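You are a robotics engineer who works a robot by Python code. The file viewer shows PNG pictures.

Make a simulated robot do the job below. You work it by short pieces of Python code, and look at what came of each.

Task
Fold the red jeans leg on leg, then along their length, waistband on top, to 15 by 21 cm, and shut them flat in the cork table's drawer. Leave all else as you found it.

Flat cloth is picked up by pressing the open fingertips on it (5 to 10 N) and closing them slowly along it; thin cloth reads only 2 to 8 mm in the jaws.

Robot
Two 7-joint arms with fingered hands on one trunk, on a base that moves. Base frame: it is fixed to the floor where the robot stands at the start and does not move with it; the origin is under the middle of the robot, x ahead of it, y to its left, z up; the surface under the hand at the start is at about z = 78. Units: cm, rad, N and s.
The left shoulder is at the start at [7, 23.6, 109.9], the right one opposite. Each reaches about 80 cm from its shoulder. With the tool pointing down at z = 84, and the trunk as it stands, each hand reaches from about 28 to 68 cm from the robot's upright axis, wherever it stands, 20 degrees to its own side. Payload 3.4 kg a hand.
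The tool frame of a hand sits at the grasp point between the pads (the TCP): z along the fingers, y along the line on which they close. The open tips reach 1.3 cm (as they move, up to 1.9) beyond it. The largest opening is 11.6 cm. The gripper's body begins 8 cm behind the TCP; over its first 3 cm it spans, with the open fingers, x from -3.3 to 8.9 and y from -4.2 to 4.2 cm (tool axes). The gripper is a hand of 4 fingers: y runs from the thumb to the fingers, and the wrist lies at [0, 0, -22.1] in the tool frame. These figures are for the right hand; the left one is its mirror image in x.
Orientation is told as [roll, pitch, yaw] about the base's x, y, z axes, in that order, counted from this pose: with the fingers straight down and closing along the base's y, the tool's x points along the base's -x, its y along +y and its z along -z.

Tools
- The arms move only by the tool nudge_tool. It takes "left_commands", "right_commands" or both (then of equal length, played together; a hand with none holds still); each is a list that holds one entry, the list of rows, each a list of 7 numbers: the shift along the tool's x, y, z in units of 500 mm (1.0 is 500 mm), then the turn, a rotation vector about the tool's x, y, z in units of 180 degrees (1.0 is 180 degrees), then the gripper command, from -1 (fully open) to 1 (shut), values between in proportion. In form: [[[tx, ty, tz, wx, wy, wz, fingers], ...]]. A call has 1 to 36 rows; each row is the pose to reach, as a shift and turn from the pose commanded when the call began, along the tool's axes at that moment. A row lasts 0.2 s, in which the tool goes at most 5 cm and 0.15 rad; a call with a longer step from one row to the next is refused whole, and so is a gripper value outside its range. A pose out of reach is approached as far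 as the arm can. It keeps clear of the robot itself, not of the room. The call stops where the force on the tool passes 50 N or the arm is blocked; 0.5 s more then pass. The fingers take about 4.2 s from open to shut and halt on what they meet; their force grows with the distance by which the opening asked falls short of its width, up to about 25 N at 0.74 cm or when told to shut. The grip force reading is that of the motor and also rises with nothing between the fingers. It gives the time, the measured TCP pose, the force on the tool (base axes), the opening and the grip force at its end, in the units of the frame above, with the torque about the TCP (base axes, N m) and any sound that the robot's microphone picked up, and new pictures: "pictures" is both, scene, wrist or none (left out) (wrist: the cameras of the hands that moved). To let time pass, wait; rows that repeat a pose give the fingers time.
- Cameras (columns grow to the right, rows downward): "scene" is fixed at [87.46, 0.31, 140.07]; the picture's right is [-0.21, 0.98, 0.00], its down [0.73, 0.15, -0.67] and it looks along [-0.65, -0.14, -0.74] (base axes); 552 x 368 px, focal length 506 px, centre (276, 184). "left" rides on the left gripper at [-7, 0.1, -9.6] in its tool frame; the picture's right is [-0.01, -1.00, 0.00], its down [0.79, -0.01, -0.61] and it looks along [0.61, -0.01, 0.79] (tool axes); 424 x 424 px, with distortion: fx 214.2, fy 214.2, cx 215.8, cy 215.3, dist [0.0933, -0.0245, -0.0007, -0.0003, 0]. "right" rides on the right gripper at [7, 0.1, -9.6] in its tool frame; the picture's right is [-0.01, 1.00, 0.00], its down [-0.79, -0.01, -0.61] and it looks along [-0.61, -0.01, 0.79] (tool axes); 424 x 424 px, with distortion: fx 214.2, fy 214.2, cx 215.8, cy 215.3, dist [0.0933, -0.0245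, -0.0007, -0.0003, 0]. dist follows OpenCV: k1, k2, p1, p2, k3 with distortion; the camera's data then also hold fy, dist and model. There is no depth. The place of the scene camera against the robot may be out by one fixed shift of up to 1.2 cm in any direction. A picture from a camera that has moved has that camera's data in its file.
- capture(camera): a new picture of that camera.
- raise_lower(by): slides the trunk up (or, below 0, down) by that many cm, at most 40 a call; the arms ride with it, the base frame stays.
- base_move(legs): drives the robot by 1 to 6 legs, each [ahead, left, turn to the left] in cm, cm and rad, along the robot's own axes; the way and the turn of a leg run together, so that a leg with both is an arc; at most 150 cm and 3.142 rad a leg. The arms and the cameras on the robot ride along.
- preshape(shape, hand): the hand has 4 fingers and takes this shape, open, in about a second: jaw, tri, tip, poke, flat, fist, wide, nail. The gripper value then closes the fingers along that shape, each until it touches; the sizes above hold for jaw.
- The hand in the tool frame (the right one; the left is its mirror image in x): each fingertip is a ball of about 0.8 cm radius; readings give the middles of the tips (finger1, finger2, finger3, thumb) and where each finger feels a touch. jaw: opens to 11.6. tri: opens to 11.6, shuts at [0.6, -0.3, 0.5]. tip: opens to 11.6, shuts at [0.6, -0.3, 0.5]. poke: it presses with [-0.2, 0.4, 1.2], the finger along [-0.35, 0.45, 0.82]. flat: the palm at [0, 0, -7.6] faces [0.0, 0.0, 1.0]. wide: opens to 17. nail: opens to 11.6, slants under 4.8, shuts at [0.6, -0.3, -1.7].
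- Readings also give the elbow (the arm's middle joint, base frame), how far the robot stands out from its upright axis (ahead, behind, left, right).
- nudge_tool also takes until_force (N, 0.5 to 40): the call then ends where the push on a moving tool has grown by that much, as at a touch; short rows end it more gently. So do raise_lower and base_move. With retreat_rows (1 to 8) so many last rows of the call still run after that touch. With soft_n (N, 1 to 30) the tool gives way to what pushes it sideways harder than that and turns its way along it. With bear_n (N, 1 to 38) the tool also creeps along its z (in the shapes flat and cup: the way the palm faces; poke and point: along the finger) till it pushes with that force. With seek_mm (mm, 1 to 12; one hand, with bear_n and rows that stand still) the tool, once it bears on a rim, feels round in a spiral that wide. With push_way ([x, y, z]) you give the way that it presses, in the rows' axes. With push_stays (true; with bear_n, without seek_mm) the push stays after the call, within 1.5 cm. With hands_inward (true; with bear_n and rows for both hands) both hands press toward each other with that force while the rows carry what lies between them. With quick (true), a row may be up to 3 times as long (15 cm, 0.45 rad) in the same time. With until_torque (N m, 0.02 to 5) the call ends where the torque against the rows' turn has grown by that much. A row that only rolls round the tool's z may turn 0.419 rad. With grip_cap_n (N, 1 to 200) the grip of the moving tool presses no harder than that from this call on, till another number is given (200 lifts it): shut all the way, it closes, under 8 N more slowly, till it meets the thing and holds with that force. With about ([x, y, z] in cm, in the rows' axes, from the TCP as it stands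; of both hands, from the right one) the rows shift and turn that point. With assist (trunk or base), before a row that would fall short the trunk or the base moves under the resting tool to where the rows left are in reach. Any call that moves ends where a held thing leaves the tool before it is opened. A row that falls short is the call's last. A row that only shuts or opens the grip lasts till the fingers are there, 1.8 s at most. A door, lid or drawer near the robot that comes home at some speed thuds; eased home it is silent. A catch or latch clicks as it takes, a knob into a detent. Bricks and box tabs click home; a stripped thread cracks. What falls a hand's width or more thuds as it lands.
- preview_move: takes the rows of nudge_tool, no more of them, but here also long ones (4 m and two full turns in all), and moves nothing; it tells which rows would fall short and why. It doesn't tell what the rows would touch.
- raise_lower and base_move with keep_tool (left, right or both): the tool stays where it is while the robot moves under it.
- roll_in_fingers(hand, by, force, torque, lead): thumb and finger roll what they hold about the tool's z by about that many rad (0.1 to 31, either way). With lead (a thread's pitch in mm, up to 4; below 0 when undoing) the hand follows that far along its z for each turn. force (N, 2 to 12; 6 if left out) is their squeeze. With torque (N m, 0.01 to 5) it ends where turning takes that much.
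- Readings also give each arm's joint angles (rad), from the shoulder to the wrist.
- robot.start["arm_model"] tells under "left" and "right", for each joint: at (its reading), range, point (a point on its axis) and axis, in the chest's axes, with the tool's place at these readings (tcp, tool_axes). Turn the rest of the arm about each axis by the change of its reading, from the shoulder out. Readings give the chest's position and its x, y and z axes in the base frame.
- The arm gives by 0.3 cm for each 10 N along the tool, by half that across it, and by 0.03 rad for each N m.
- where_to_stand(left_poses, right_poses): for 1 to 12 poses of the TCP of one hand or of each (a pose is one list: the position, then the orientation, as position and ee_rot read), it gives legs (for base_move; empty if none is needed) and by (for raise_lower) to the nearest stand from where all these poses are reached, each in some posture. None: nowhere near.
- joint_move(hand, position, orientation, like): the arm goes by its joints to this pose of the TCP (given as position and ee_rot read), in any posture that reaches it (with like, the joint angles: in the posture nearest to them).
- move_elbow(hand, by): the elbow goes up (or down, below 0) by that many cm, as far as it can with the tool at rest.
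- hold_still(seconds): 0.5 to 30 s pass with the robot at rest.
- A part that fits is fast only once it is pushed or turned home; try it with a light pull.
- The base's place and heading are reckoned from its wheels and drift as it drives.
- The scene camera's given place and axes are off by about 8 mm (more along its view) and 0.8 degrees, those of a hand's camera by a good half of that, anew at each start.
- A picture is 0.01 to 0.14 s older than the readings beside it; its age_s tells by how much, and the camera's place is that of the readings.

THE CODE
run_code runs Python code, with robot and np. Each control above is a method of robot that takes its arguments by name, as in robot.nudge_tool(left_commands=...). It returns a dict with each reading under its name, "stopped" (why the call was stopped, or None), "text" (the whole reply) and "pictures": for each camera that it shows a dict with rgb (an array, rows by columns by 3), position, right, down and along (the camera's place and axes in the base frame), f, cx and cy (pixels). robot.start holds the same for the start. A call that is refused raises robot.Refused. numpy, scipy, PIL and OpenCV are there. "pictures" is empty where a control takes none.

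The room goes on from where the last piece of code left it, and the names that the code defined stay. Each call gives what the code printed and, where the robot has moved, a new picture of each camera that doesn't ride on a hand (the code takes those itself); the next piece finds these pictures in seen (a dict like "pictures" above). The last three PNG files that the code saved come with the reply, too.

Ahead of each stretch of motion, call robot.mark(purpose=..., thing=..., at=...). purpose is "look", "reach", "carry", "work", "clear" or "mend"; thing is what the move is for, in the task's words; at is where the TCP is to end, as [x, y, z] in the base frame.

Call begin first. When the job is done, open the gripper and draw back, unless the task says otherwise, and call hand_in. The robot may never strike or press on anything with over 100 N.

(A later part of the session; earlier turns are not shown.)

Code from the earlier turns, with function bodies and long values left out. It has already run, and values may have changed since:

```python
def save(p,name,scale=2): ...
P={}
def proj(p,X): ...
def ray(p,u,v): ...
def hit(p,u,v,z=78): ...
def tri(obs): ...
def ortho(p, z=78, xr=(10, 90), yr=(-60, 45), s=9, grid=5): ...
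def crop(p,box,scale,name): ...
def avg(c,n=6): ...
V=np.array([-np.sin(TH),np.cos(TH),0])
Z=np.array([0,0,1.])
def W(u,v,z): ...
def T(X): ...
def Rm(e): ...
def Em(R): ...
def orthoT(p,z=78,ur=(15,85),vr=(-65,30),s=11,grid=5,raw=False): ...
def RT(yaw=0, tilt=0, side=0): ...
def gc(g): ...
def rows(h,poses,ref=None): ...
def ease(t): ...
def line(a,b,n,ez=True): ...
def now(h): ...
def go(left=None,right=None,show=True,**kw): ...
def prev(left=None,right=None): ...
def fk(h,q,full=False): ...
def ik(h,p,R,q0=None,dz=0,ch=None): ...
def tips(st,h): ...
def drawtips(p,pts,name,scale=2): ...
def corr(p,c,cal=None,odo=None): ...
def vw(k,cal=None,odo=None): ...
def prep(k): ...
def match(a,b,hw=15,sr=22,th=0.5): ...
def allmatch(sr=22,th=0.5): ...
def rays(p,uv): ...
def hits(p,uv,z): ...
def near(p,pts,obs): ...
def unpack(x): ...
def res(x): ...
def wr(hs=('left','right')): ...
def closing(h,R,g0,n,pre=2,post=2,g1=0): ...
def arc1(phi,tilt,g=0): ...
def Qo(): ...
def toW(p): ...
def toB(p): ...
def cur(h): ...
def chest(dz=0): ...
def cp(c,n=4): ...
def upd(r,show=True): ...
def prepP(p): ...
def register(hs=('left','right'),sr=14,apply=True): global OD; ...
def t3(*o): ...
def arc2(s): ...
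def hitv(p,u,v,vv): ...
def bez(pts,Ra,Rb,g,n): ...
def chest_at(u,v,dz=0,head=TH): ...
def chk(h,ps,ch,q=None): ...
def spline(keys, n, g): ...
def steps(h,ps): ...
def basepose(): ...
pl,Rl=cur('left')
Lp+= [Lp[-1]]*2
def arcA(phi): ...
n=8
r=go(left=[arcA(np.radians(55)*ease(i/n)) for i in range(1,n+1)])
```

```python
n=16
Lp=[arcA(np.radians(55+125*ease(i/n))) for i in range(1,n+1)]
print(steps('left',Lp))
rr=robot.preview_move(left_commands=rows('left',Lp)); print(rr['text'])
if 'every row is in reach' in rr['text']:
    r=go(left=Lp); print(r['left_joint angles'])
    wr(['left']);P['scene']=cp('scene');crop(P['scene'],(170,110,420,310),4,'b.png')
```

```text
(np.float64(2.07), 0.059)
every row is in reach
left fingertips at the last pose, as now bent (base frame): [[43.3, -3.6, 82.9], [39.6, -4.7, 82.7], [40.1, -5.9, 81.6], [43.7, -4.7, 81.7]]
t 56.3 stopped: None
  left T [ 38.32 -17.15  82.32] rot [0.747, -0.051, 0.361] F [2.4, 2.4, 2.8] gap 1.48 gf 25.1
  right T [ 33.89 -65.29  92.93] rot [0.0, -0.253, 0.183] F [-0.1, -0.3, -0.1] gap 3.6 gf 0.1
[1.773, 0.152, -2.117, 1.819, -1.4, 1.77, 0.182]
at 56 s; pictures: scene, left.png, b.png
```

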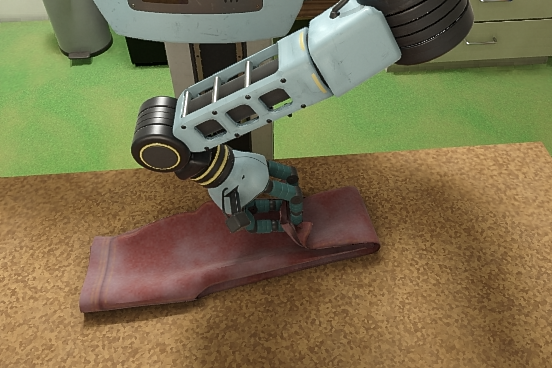

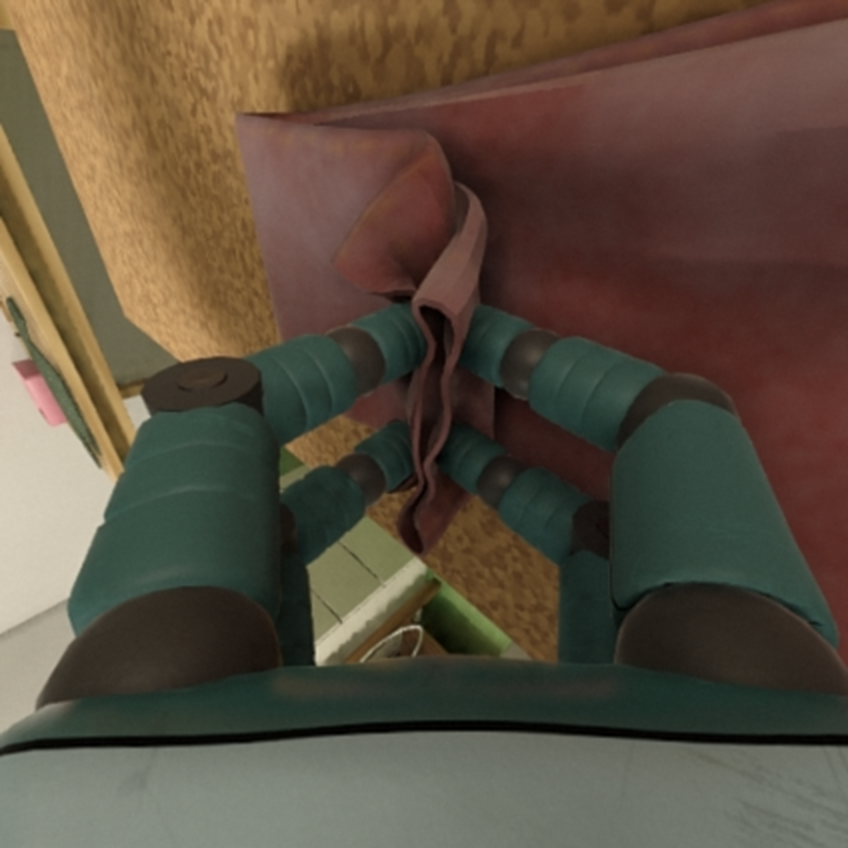

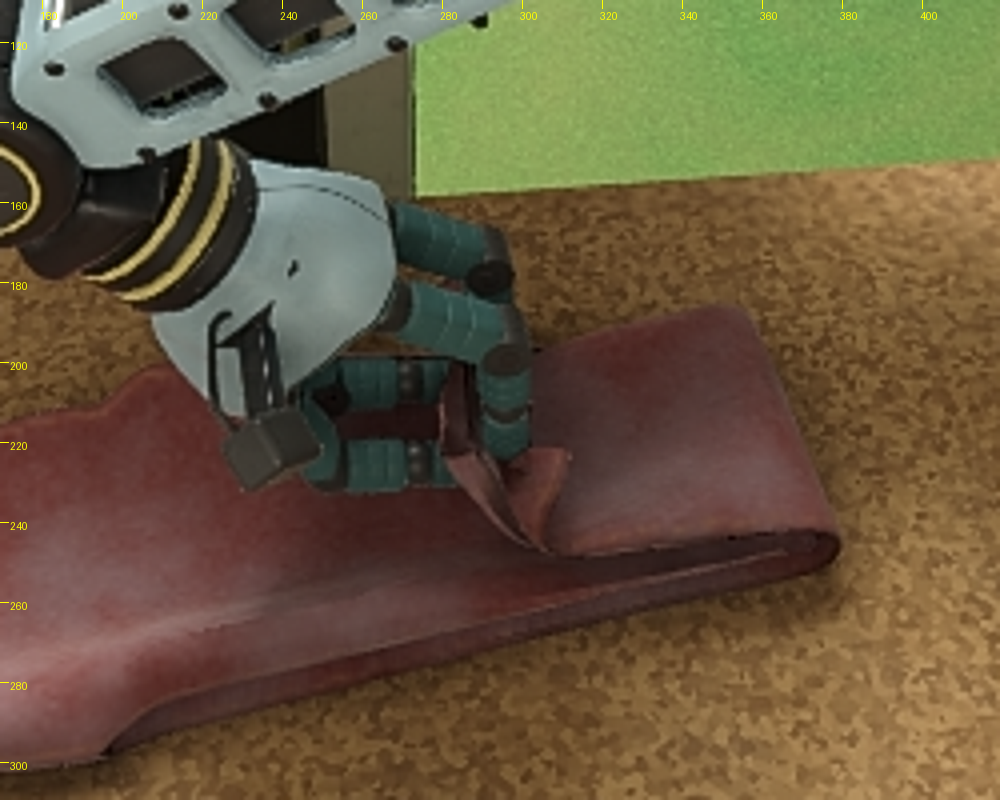

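```python
print('fold A inner end',t3((P['scene'],379,245),(P['left'],118,57)))
print('fold A outer end',T(hit(P['scene'],356,187,80.5)).round(1))
robot.mark(purpose='clear',thing='red jeans',at=toB(W(38.5,-22.5,85)))
pl,Rl=cur('left')
Lp=line((pl,Rl,0),(pl-V*0.9+Z*0.9,Rl,3.5),7)
r=go(left=Lp)
wr(['left']);P['scene']=cp('scene');crop(P['scene'],(170,110,420,310),4,'b.png')
```

```text
fold A inner end (array([43.4, -4.9, 80.2]), array([0.16, 0.16]))
fold A outer end [33.1 -6.3 80.5]
t 58.4 stopped: None
  left T [ 38.34 -18.05  83.21] rot [0.747, -0.051, 0.361] F [3.0, 2.6, 2.3] gap 2.52 gf 1.3
  right T [ 33.9  -65.28  92.93] rot [0.0, -0.255, 0.183] F [0.3, -0.4, 0.3] gap 3.6 gf 0.1
at 58 s; pictures: scene, left.png, b.png
```

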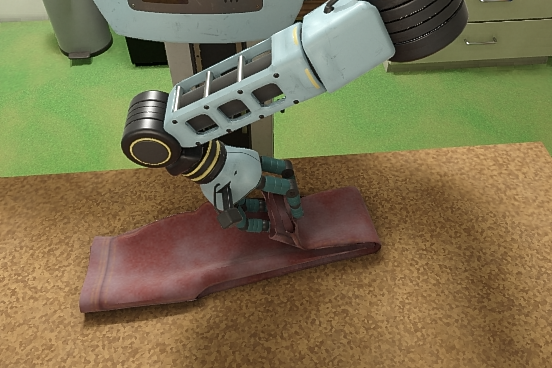

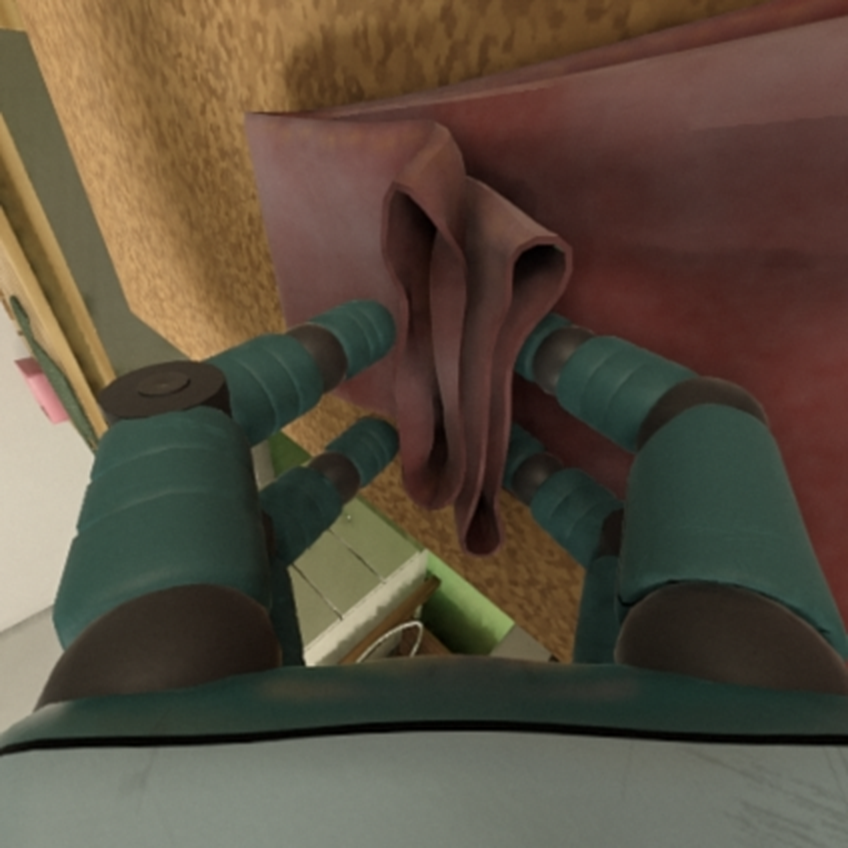

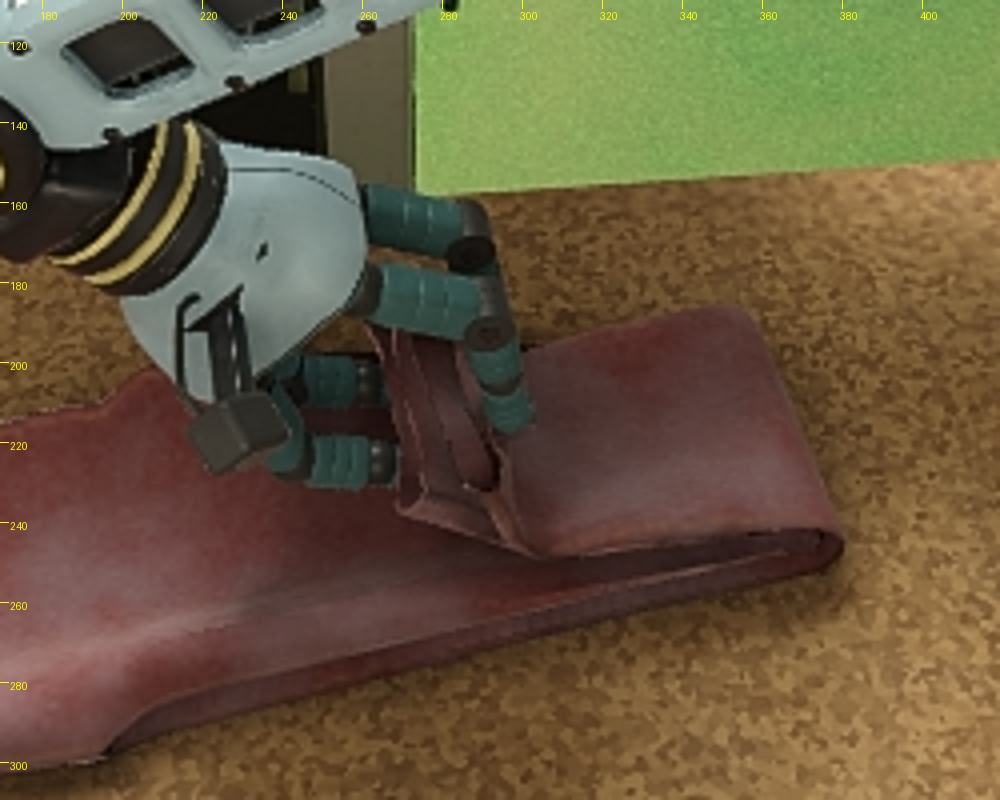

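```python
pl,Rl=cur('left')
Lp=spline([(0,pl,Rl),(0.25,W(38.5,-23.5,83.6),RT(0.08,0,0.68)),(0.55,W(41,-31,88),RT(0.05,0,0.4)),(1,W(45,-44.5,88),RT(0.03,0,0.08))],18,lambda s:3.5 if s<0.3 else 5.4)
print(steps('left',Lp))
rr=robot.preview_move(left_commands=rows('left',Lp)); print(rr['text'])
if 'every row is in reach' in rr['text']:
    robot.mark(purpose='reach',thing='red jeans, waistband',at=toB(W(45,-44.5,80)))
    r=go(left=Lp); print(r['left_joint angles'])
    wr();P['scene']=cp('scene');orthoT(P['scene'],z=80.5,ur=(25,60),vr=(-55,5),s=18).save('o.png')
```

```text
(np.float64(2.4), 0.078)
every row is in reach
left fingertips at the last pose, as now bent (base frame): [[57.4, -26.5, 87.7], [53.8, -27.7, 87.7], [55.1, -31.4, 87.4], [58.6, -30.1, 87.3]]
t 62.7 stopped: None
  left T [ 45.08 -44.49  87.97] rot [0.084, -0.004, 0.337] F [0.5, -0.2, -0.1] gap 5.36 gf 0.1
  right T [ 33.9  -65.28  92.93] rot [0.0, -0.255, 0.183] F [0.2, -0.3, 0.5] gap 3.6 gf 0.0
[1.695, -0.265, -1.74, 1.007, -1.382, 1.546, -0.18]
at 63 s; pictures: scene, left.png, right.png, o.png
```

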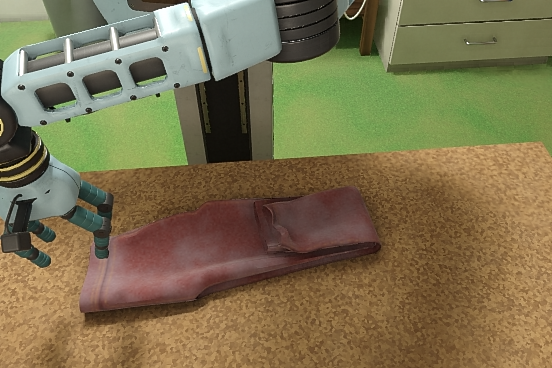

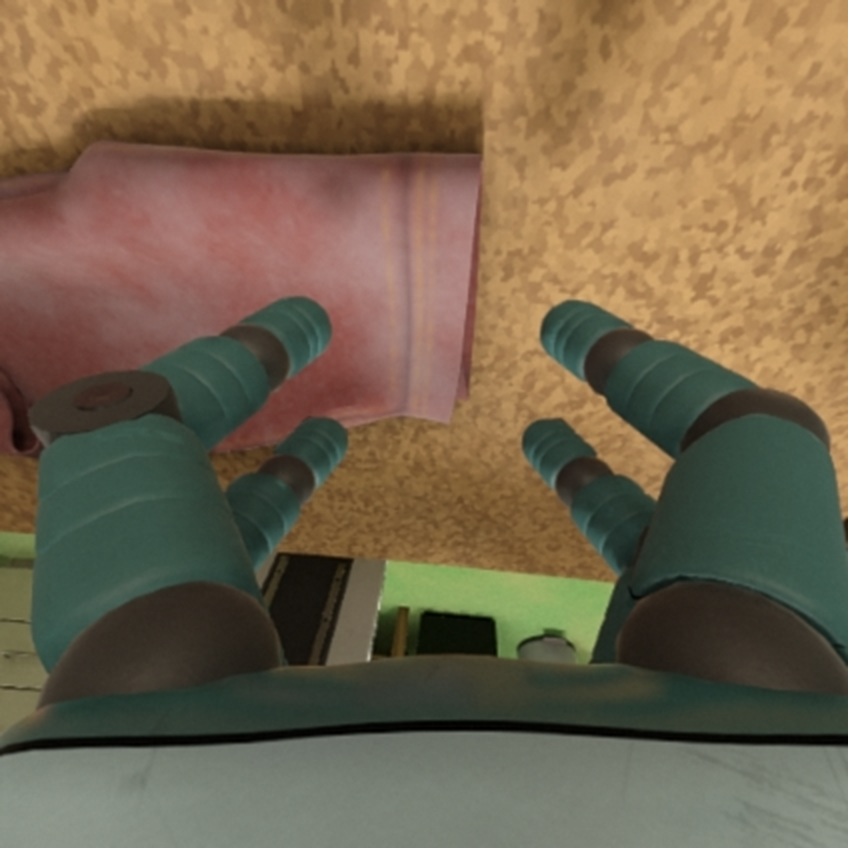

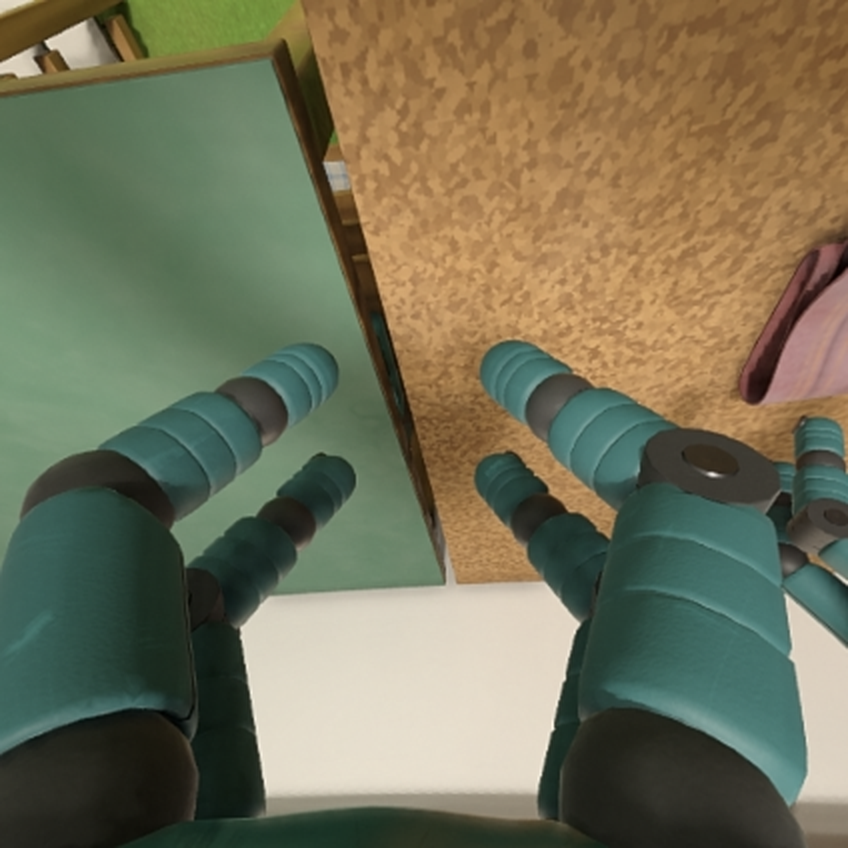

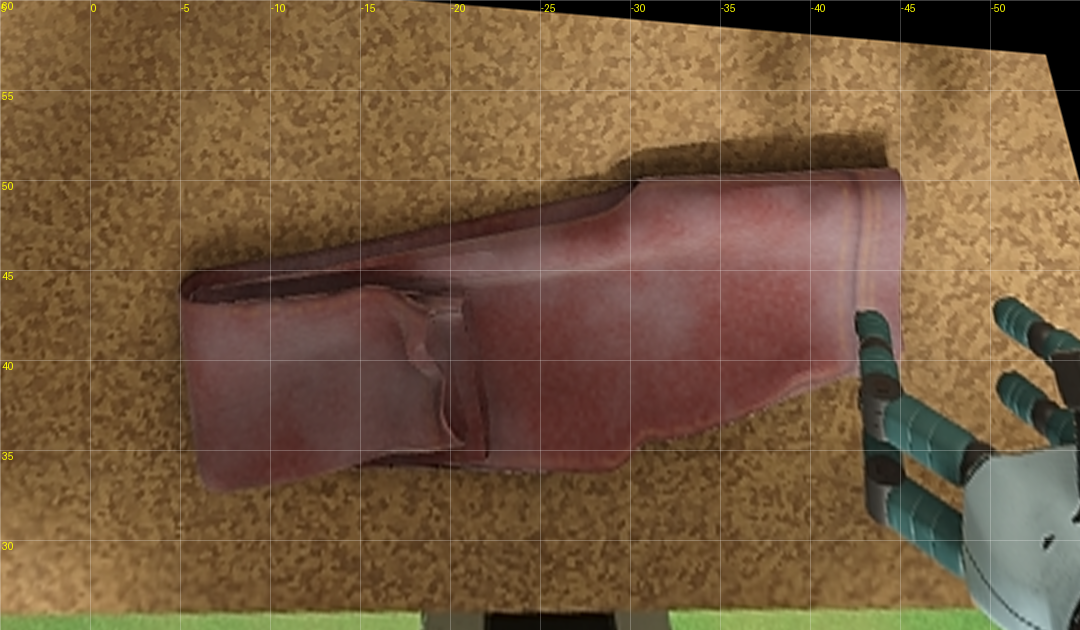

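```python
P['scene']=cp('scene',10)
crop(P['scene'],(230,175,390,285),7,'b.png')
crop(P['scene'],(60,200,220,325),7,'a.png')
crop(P['left'],(0,50,270,270),4,'c.png')
S=P['scene'];L=P['left'];R_=P['right']
print('waist fold end',t3((S,80,309),(L,240,77),(R_,372,198)))
print('crotch',t3((S,194,300),(L,48,71)))
print('waist top near',T(hit(L,225.5,211,80.8)).round(1),T(hit(L,234,198,79)).round(1))
```

```text
waist fold end (array([ 49.8, -45.2,  79.5]), array([0.14, 0.16, 0.09]))
crotch (array([ 49.2, -30.8,  78.9]), array([0.05, 0.05]))
waist top near [ 39.1 -45.   80.8] [ 39.6 -45.8  79. ]
at 63 s; pictures: b.png, a.png, c.png
```

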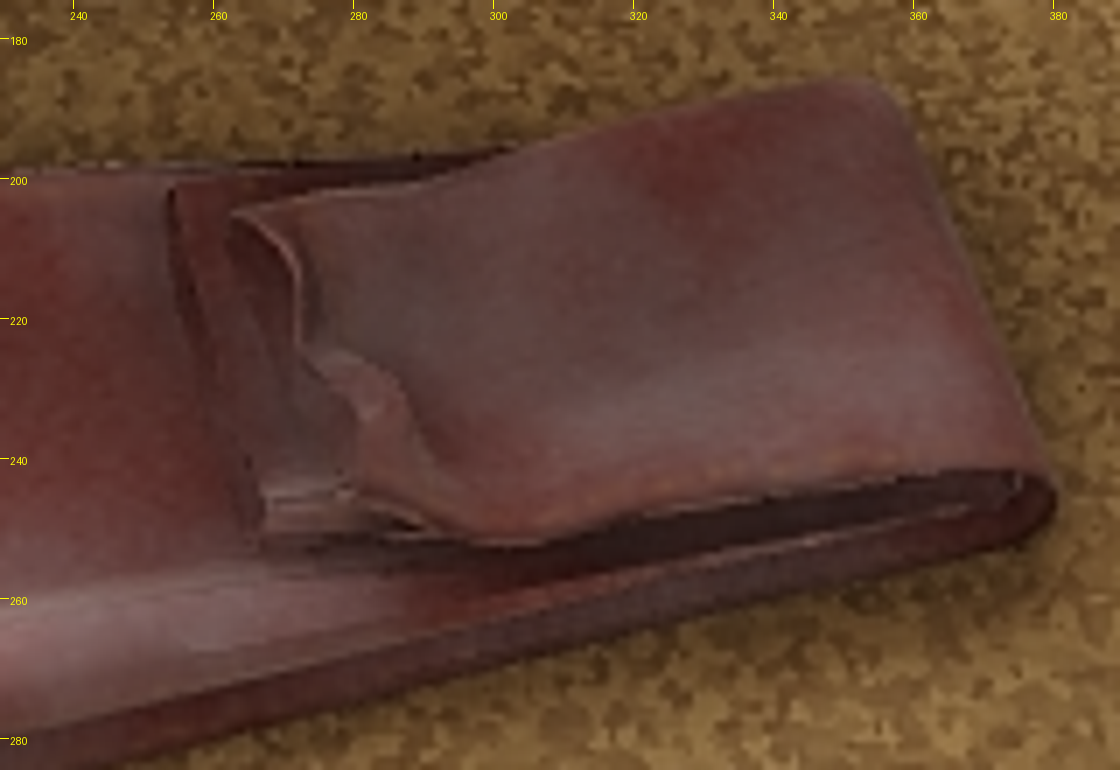

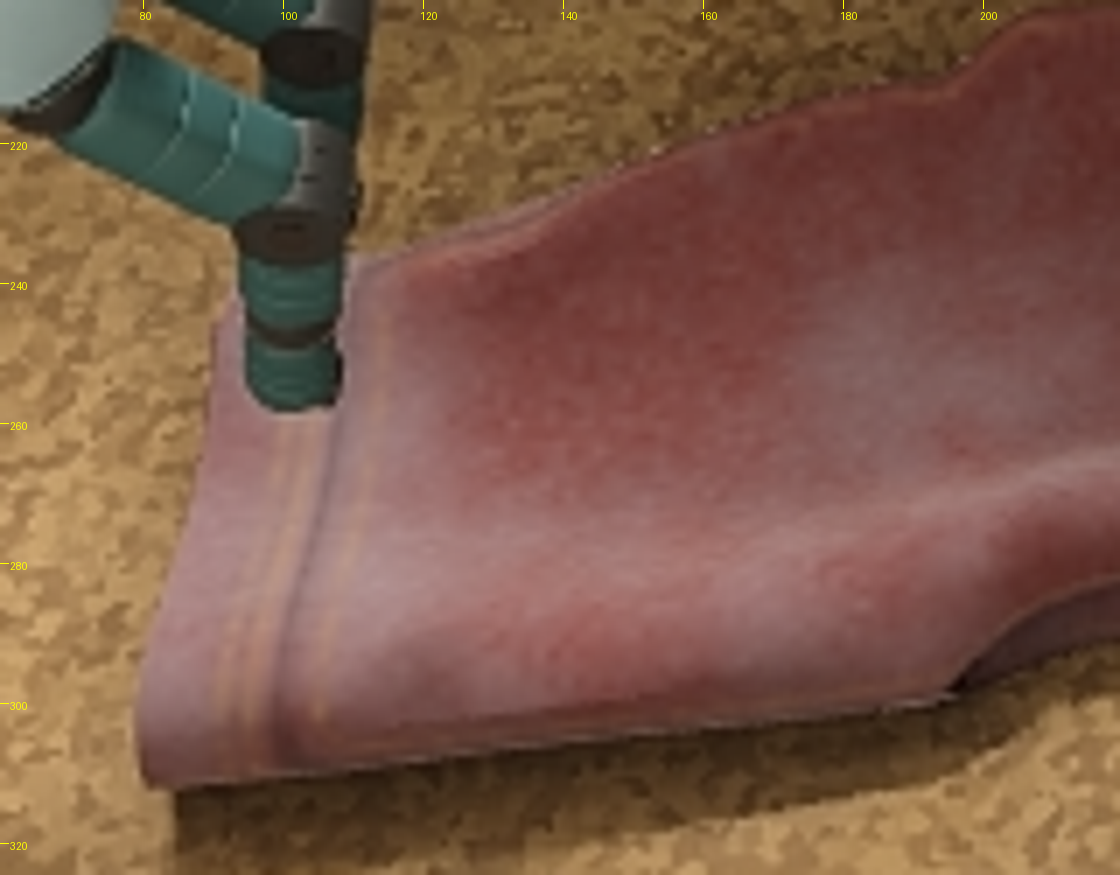

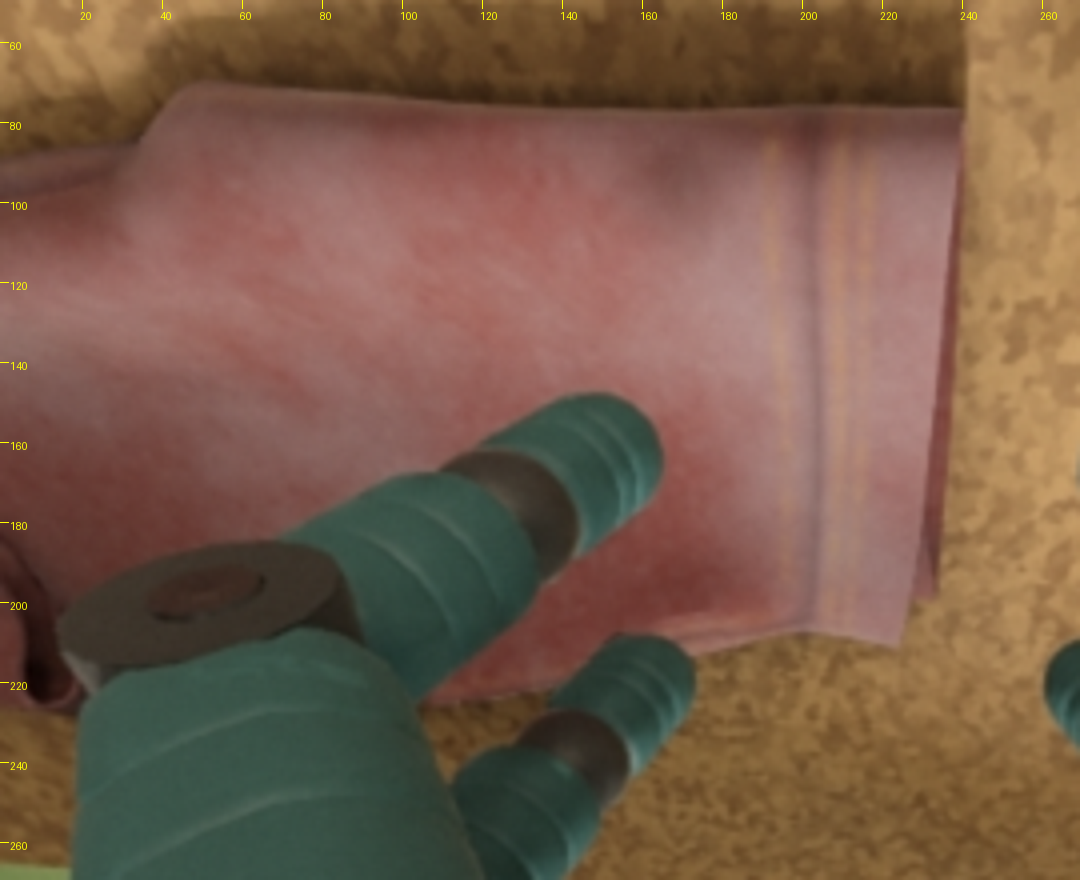

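```python
robot.mark(purpose='reach',thing='red jeans, waistband',at=toB(W(44.5,-43.5,79.7)))
pl,Rl=cur('left')
r=go(left=bez([pl,W(44.5,-43.7,84),W(44.5,-43.6,80.3)],Rl,RT(0.02,0,0.09),4.8,7))
r=go(left=[now('left')]*5,bear_n=6)
print(r.get('left_touch'))
wr(['left'])
```

```text
t 64.6 stopped: None
  left T [ 44.49 -43.68  80.28] rot [0.089, 0.0, 0.319] F [0.3, -0.6, 0.2] gap 4.8 gf 0.1
  right T [ 33.89 -65.3   92.92] rot [0.0, -0.253, 0.183] F [0.3, -0.1, 0.4] gap 3.6 gf 0.0
t 65.8 stopped: None
  left T [ 44.5  -43.6   79.65] rot [0.087, -0.002, 0.319] F [1.1, 0.3, 3.7] gap 4.8 gf 0.1
  right T [ 33.87 -65.29  92.94] rot [0.0, -0.255, 0.183] F [0.2, -0.2, 0.4] gap 3.6 gf 0.1
[None, None, [1.93, -3.38, 1.28], None]
at 66 s; pictures: scene, left.png
```

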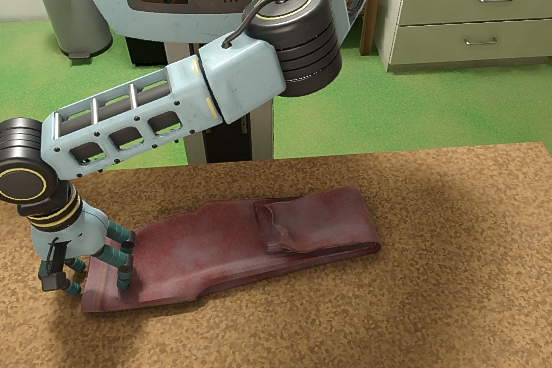

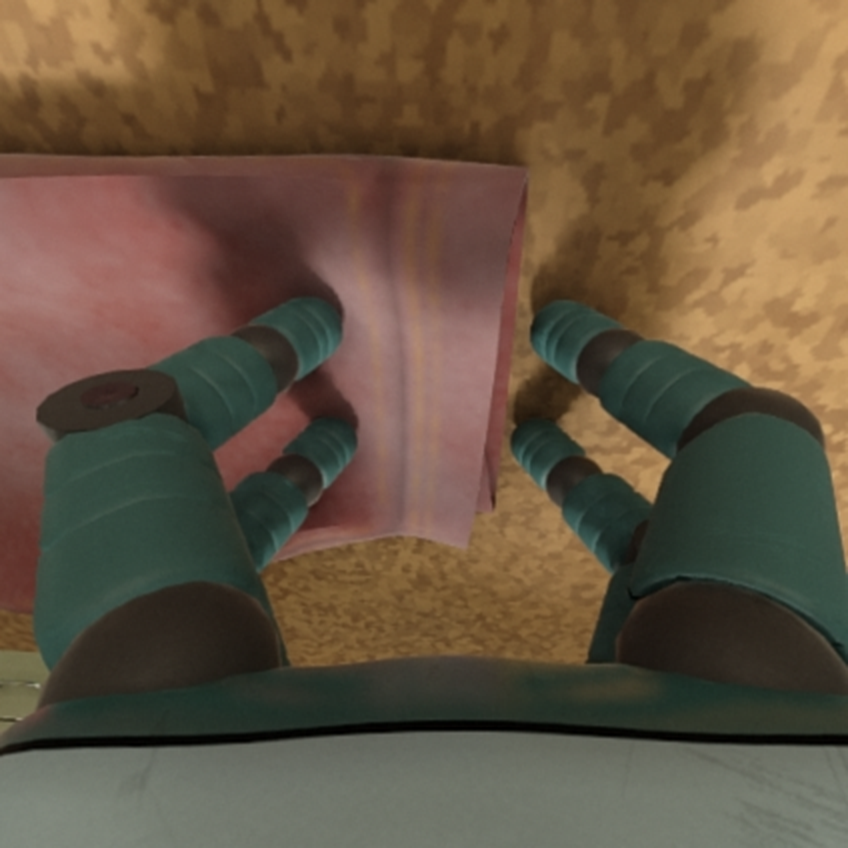

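```python
pl,Rl=cur('left')
n=13
Lp=[(pl+V*1.4*min(1,i/9),RT(0.02,0,0.075+0.04*i/n),4.8*(1-i/n)) for i in range(1,n+1)]
Lp+= [Lp[-1]]*2
r=go(left=Lp,bear_n=7,grip_cap_n=18)
print(r.get('left_touch'),r['left_fingertips'])
wr(['left']);P['scene']=cp('scene');crop(P['scene'],(30,190,190,330),7,'b.png')
```

```text
t 69.1 stopped: None
  left T [ 44.46 -42.24  79.69] rot [0.113, -0.004, 0.319] F [1.9, -2.2, 5.4] gap 1.68 gf 18.0
  right T [ 33.86 -65.3   92.93] rot [0.0, -0.255, 0.183] F [-0.1, -0.1, 0.5] gap 3.6 gf 0.0
None [[-1.91, 0.58, -0.01], [1.88, 0.94, 0.18], [1.95, -0.94, 0.27], [-1.75, -1.11, 0.21]]
at 69 s; pictures: scene, left.png, b.png
```

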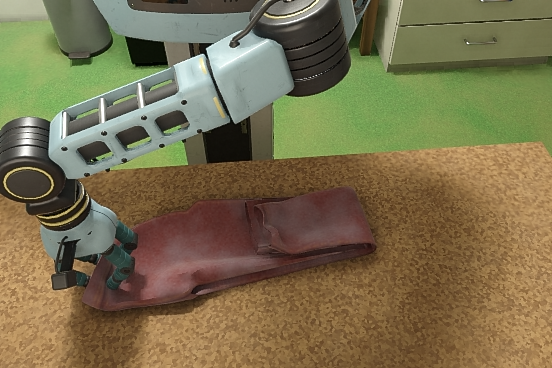

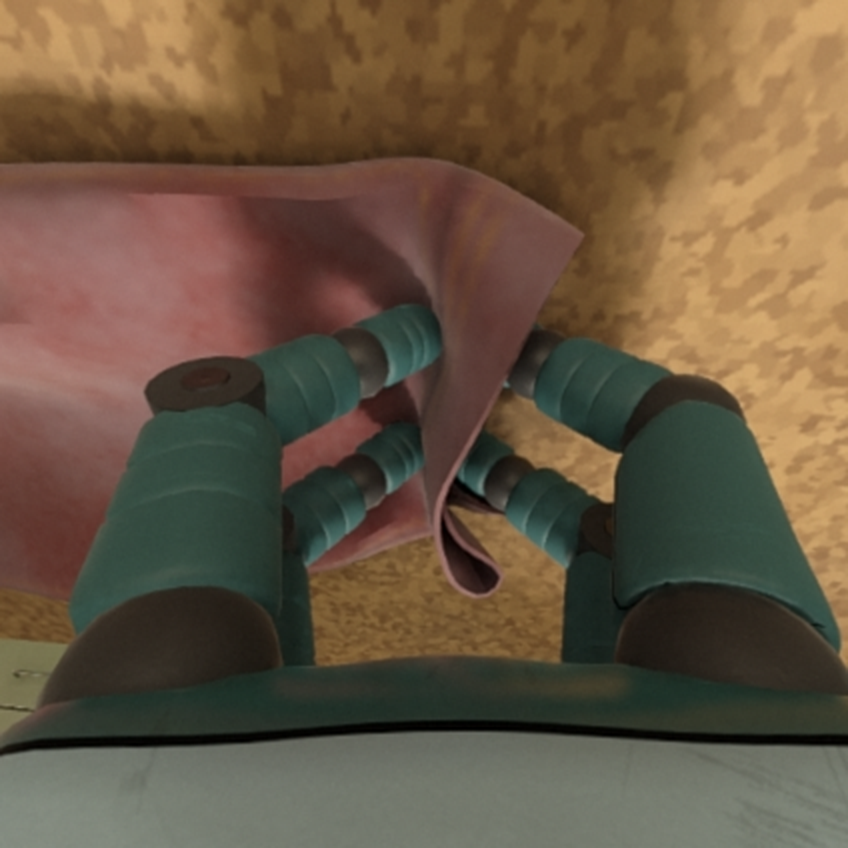

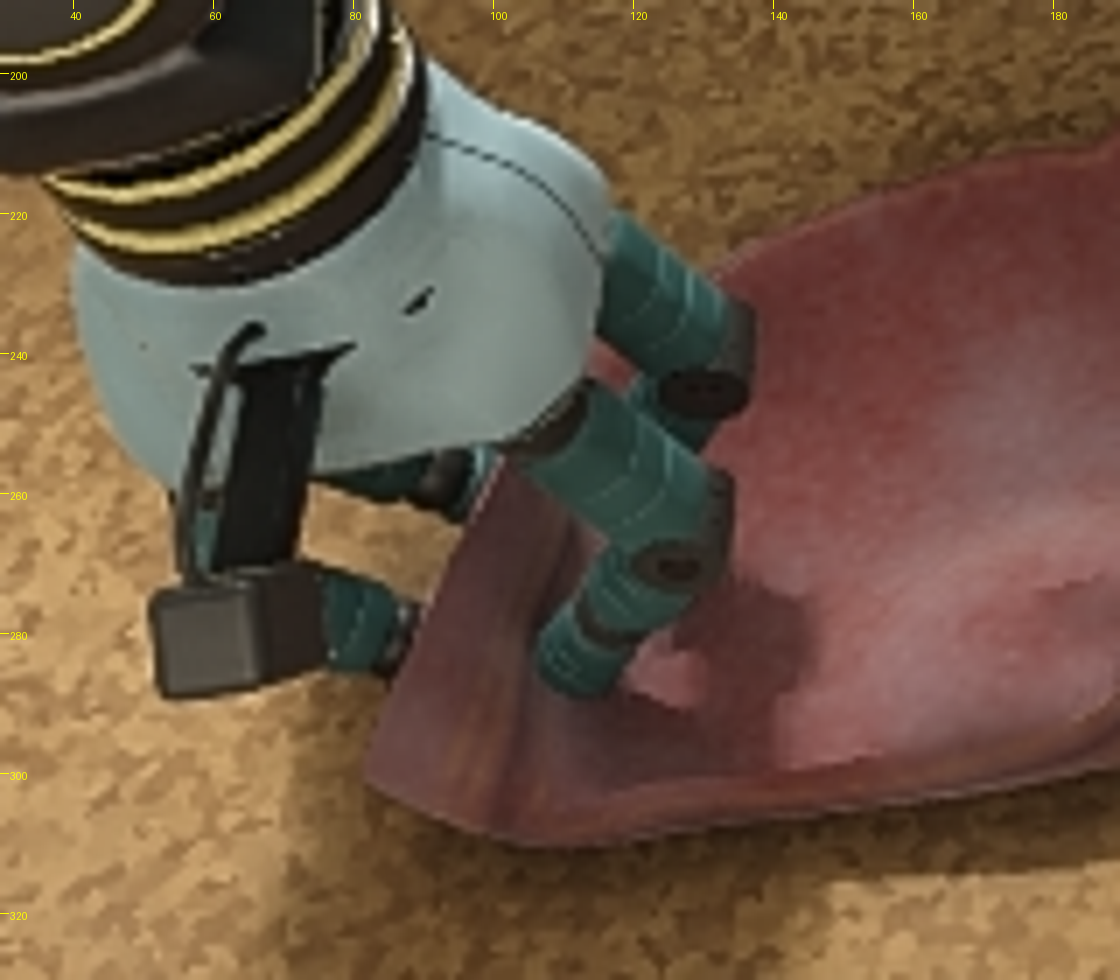

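```python
def arcB(phi):
    s=phi/np.pi; c=(1-np.cos(phi))/2
    r=15.0-0.3*np.sin(phi)
    return W(44.46-3.3*c,-27.25-r*np.cos(phi),79.7+4.3*s*s+r*np.sin(phi)),RT(0.02+0.17*c,0,0.115-1.0*s**1.3),0
robot.mark(purpose='work',thing='red jeans, fold the waist over',at=toB(arcB(np.pi)[0]))
n=11
r=go(left=[arcB(np.radians(85)*ease(i/n)) for i in range(1,n+1)])
wr(['left']);P['scene']=cp('scene');crop(P['scene'],(110,130,390,330),4,'b.png')
```

```text
t 71.8 stopped: None
  left T [ 42.94 -28.53  95.16] rot [-0.257, 0.023, 0.394] F [-0.1, -2.2, -1.4] gap 1.24 gf 18.2
  right T [ 33.89 -65.26  92.94] rot [0.0, -0.255, 0.183] F [-0.3, -0.3, 0.5] gap 3.6 gf 0.1
at 72 s; pictures: scene, left.png, b.png
```

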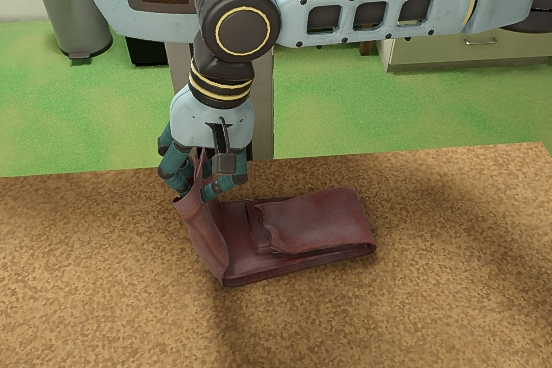

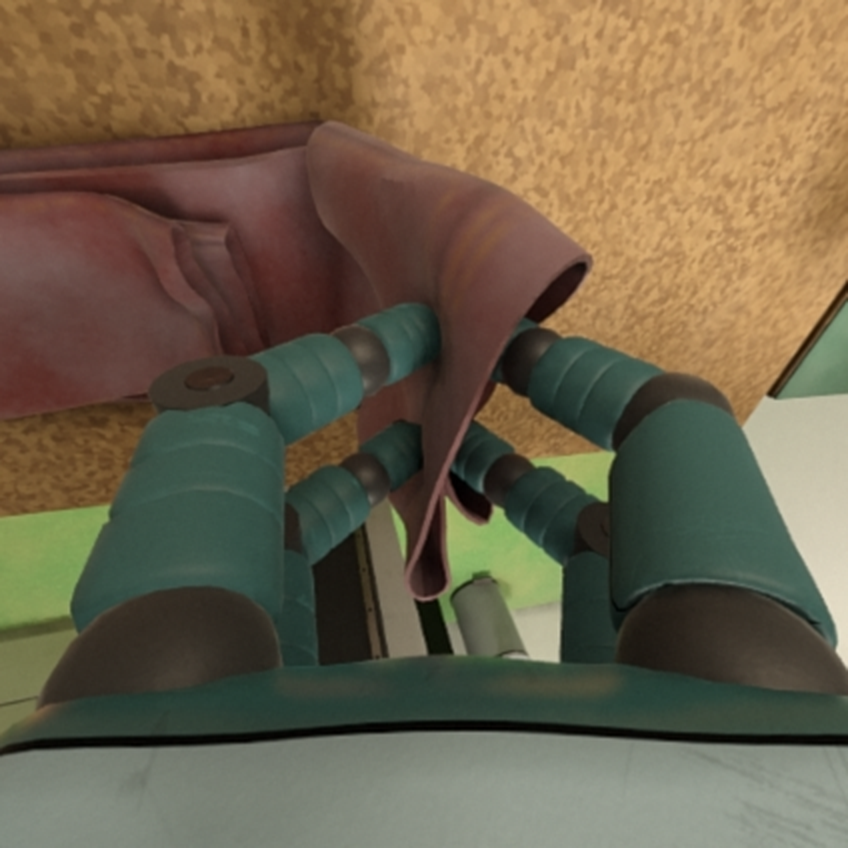

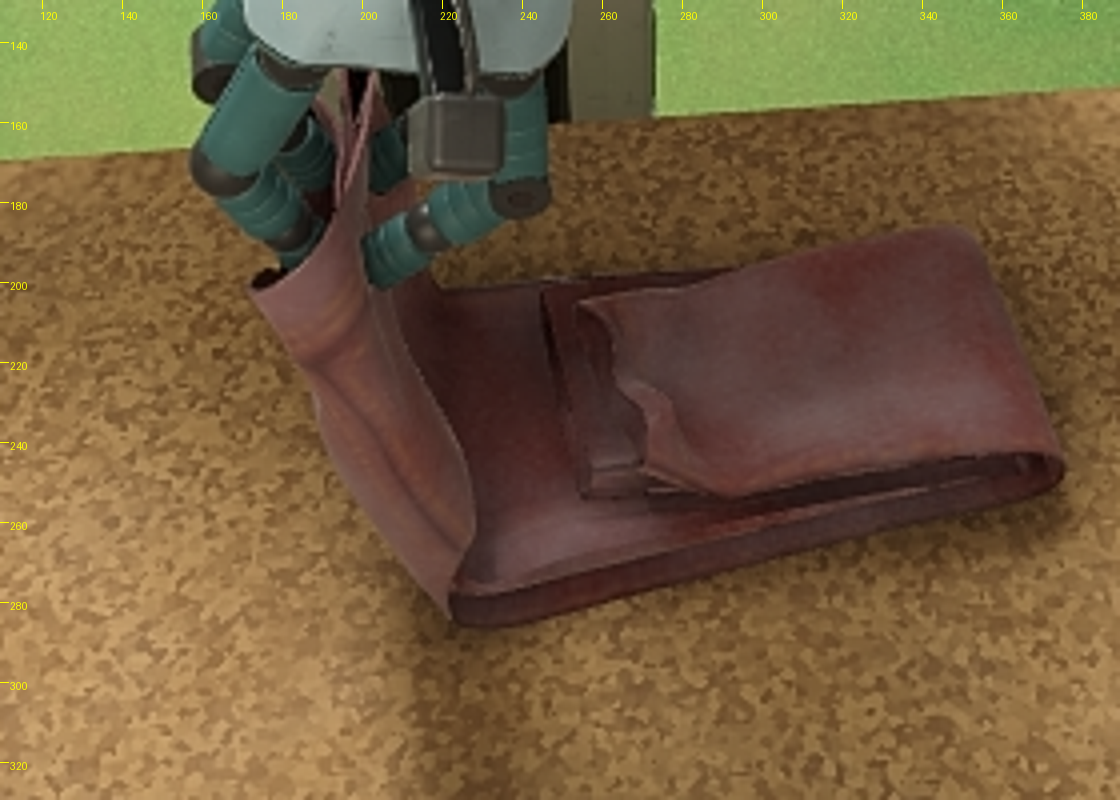

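```python
print(T(hit(P['scene'],222,282,79)).round(1),T(hit(P['scene'],376,247,80)).round(1))
n=10
Lp=[arcB(np.radians(85+83*ease(i/n))) for i in range(1,n+1)]
rr=robot.preview_move(left_commands=rows('left',Lp+[arcB(np.pi)])); print(rr['text'][:200],steps('left',Lp))
if 'every row is in reach' in rr['text']:
    r=go(left=Lp)
    wr(['left']);P['scene']=cp('scene');crop(P['scene'],(160,130,420,330),4,'b.png')
    orthoT(P['scene'],z=80.5,ur=(25,55),vr=(-35,5),s=24).save('o.png')
```

```text
[ 47.  -27.1  79. ] [43.8 -5.4 80. ]
every row is in reach
left fingertips at the last pose, as now bent (base frame): [[44.3, 1.7, 83.2], [40.9, 0.2, 83.5], [41.5, -0.8, 84.8], [44.9, 0.6, 84.4]] (np.float64(2.6), 0.071)
t 75.4 stopped: None
  left T [ 41.06 -12.63  86.56] rot [-0.787, 0.138, 0.44] F [-3.4, -3.2, -1.7] gap 1.12 gf 18.0
  right T [ 33.9  -65.2   92.96] rot [-0.002, -0.253, 0.185] F [-0.2, 0.1, -0.1] gap 3.6 gf 0.0
at 75 s; pictures: scene, left.png, b.png, o.png
```

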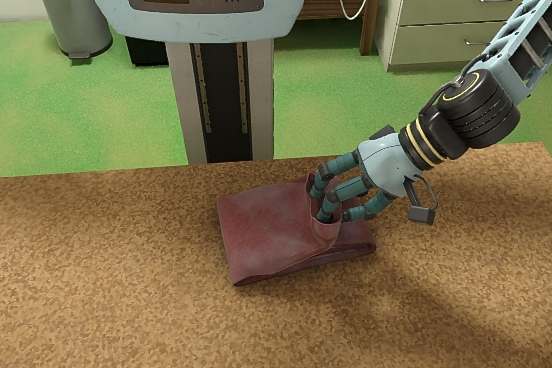

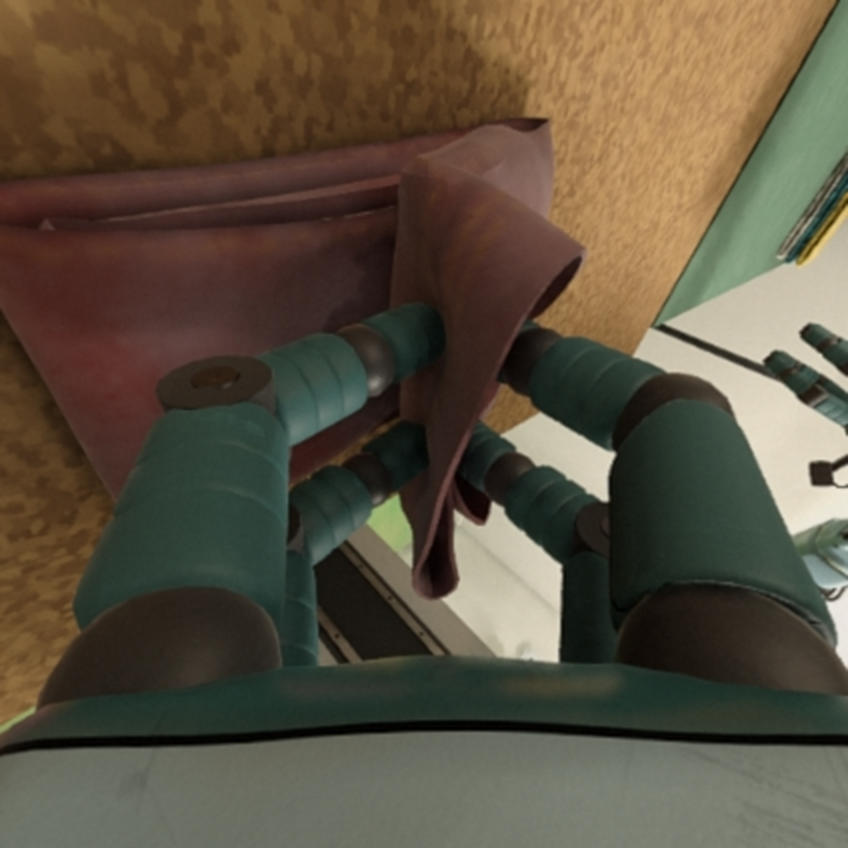

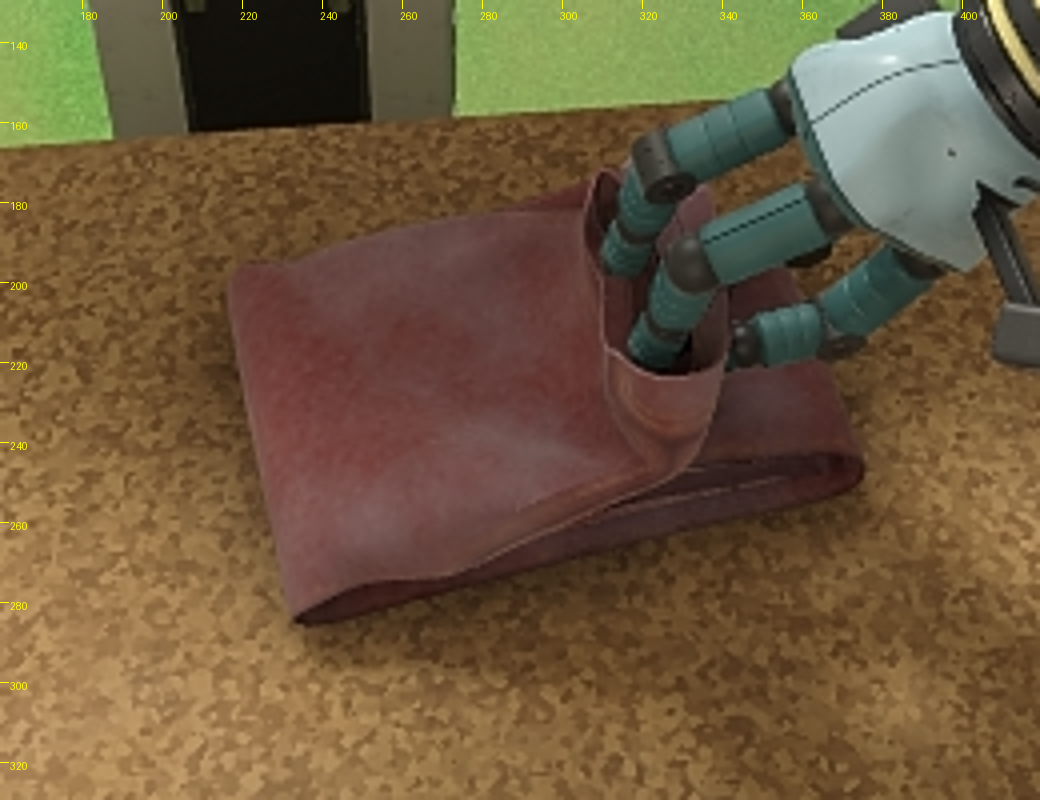

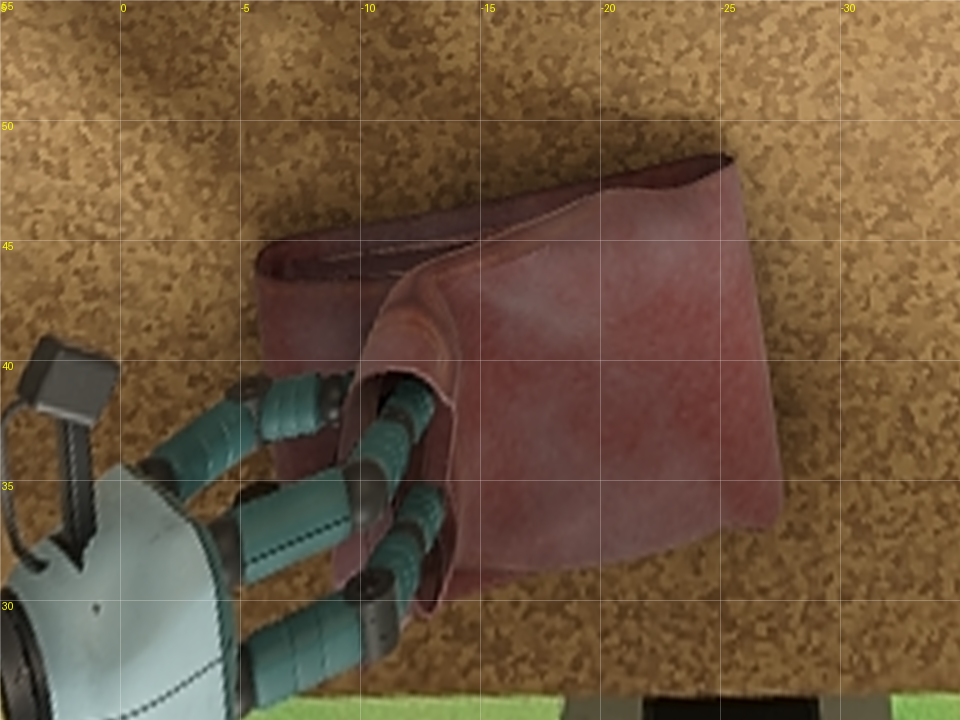

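```python
pl,Rl=cur('left')
Rf=RT(0.17,0,-0.92)
r=go(left=line((pl,Rl,0),(W(41.2,-12.8,84.0),Rf,0),5))
wr(['left']);P['scene']=cp('scene');crop(P['scene'],(190,130,430,310),4,'b.png')
orthoT(P['scene'],z=80.5,ur=(25,55),vr=(-35,5),s=24).save('o.png')
```

```text
t 76.9 stopped: None
  left T [ 41.17 -12.78  84.01] rot [-0.913, 0.136, 0.41] F [-3.2, -2.9, -2.0] gap 1.12 gf 17.5
  right T [ 33.9  -65.19  92.96] rot [-0.002, -0.255, 0.183] F [0.3, 0.1, 0.1] gap 3.6 gf 0.2
at 77 s; pictures: scene, left.png, b.png, o.png
```

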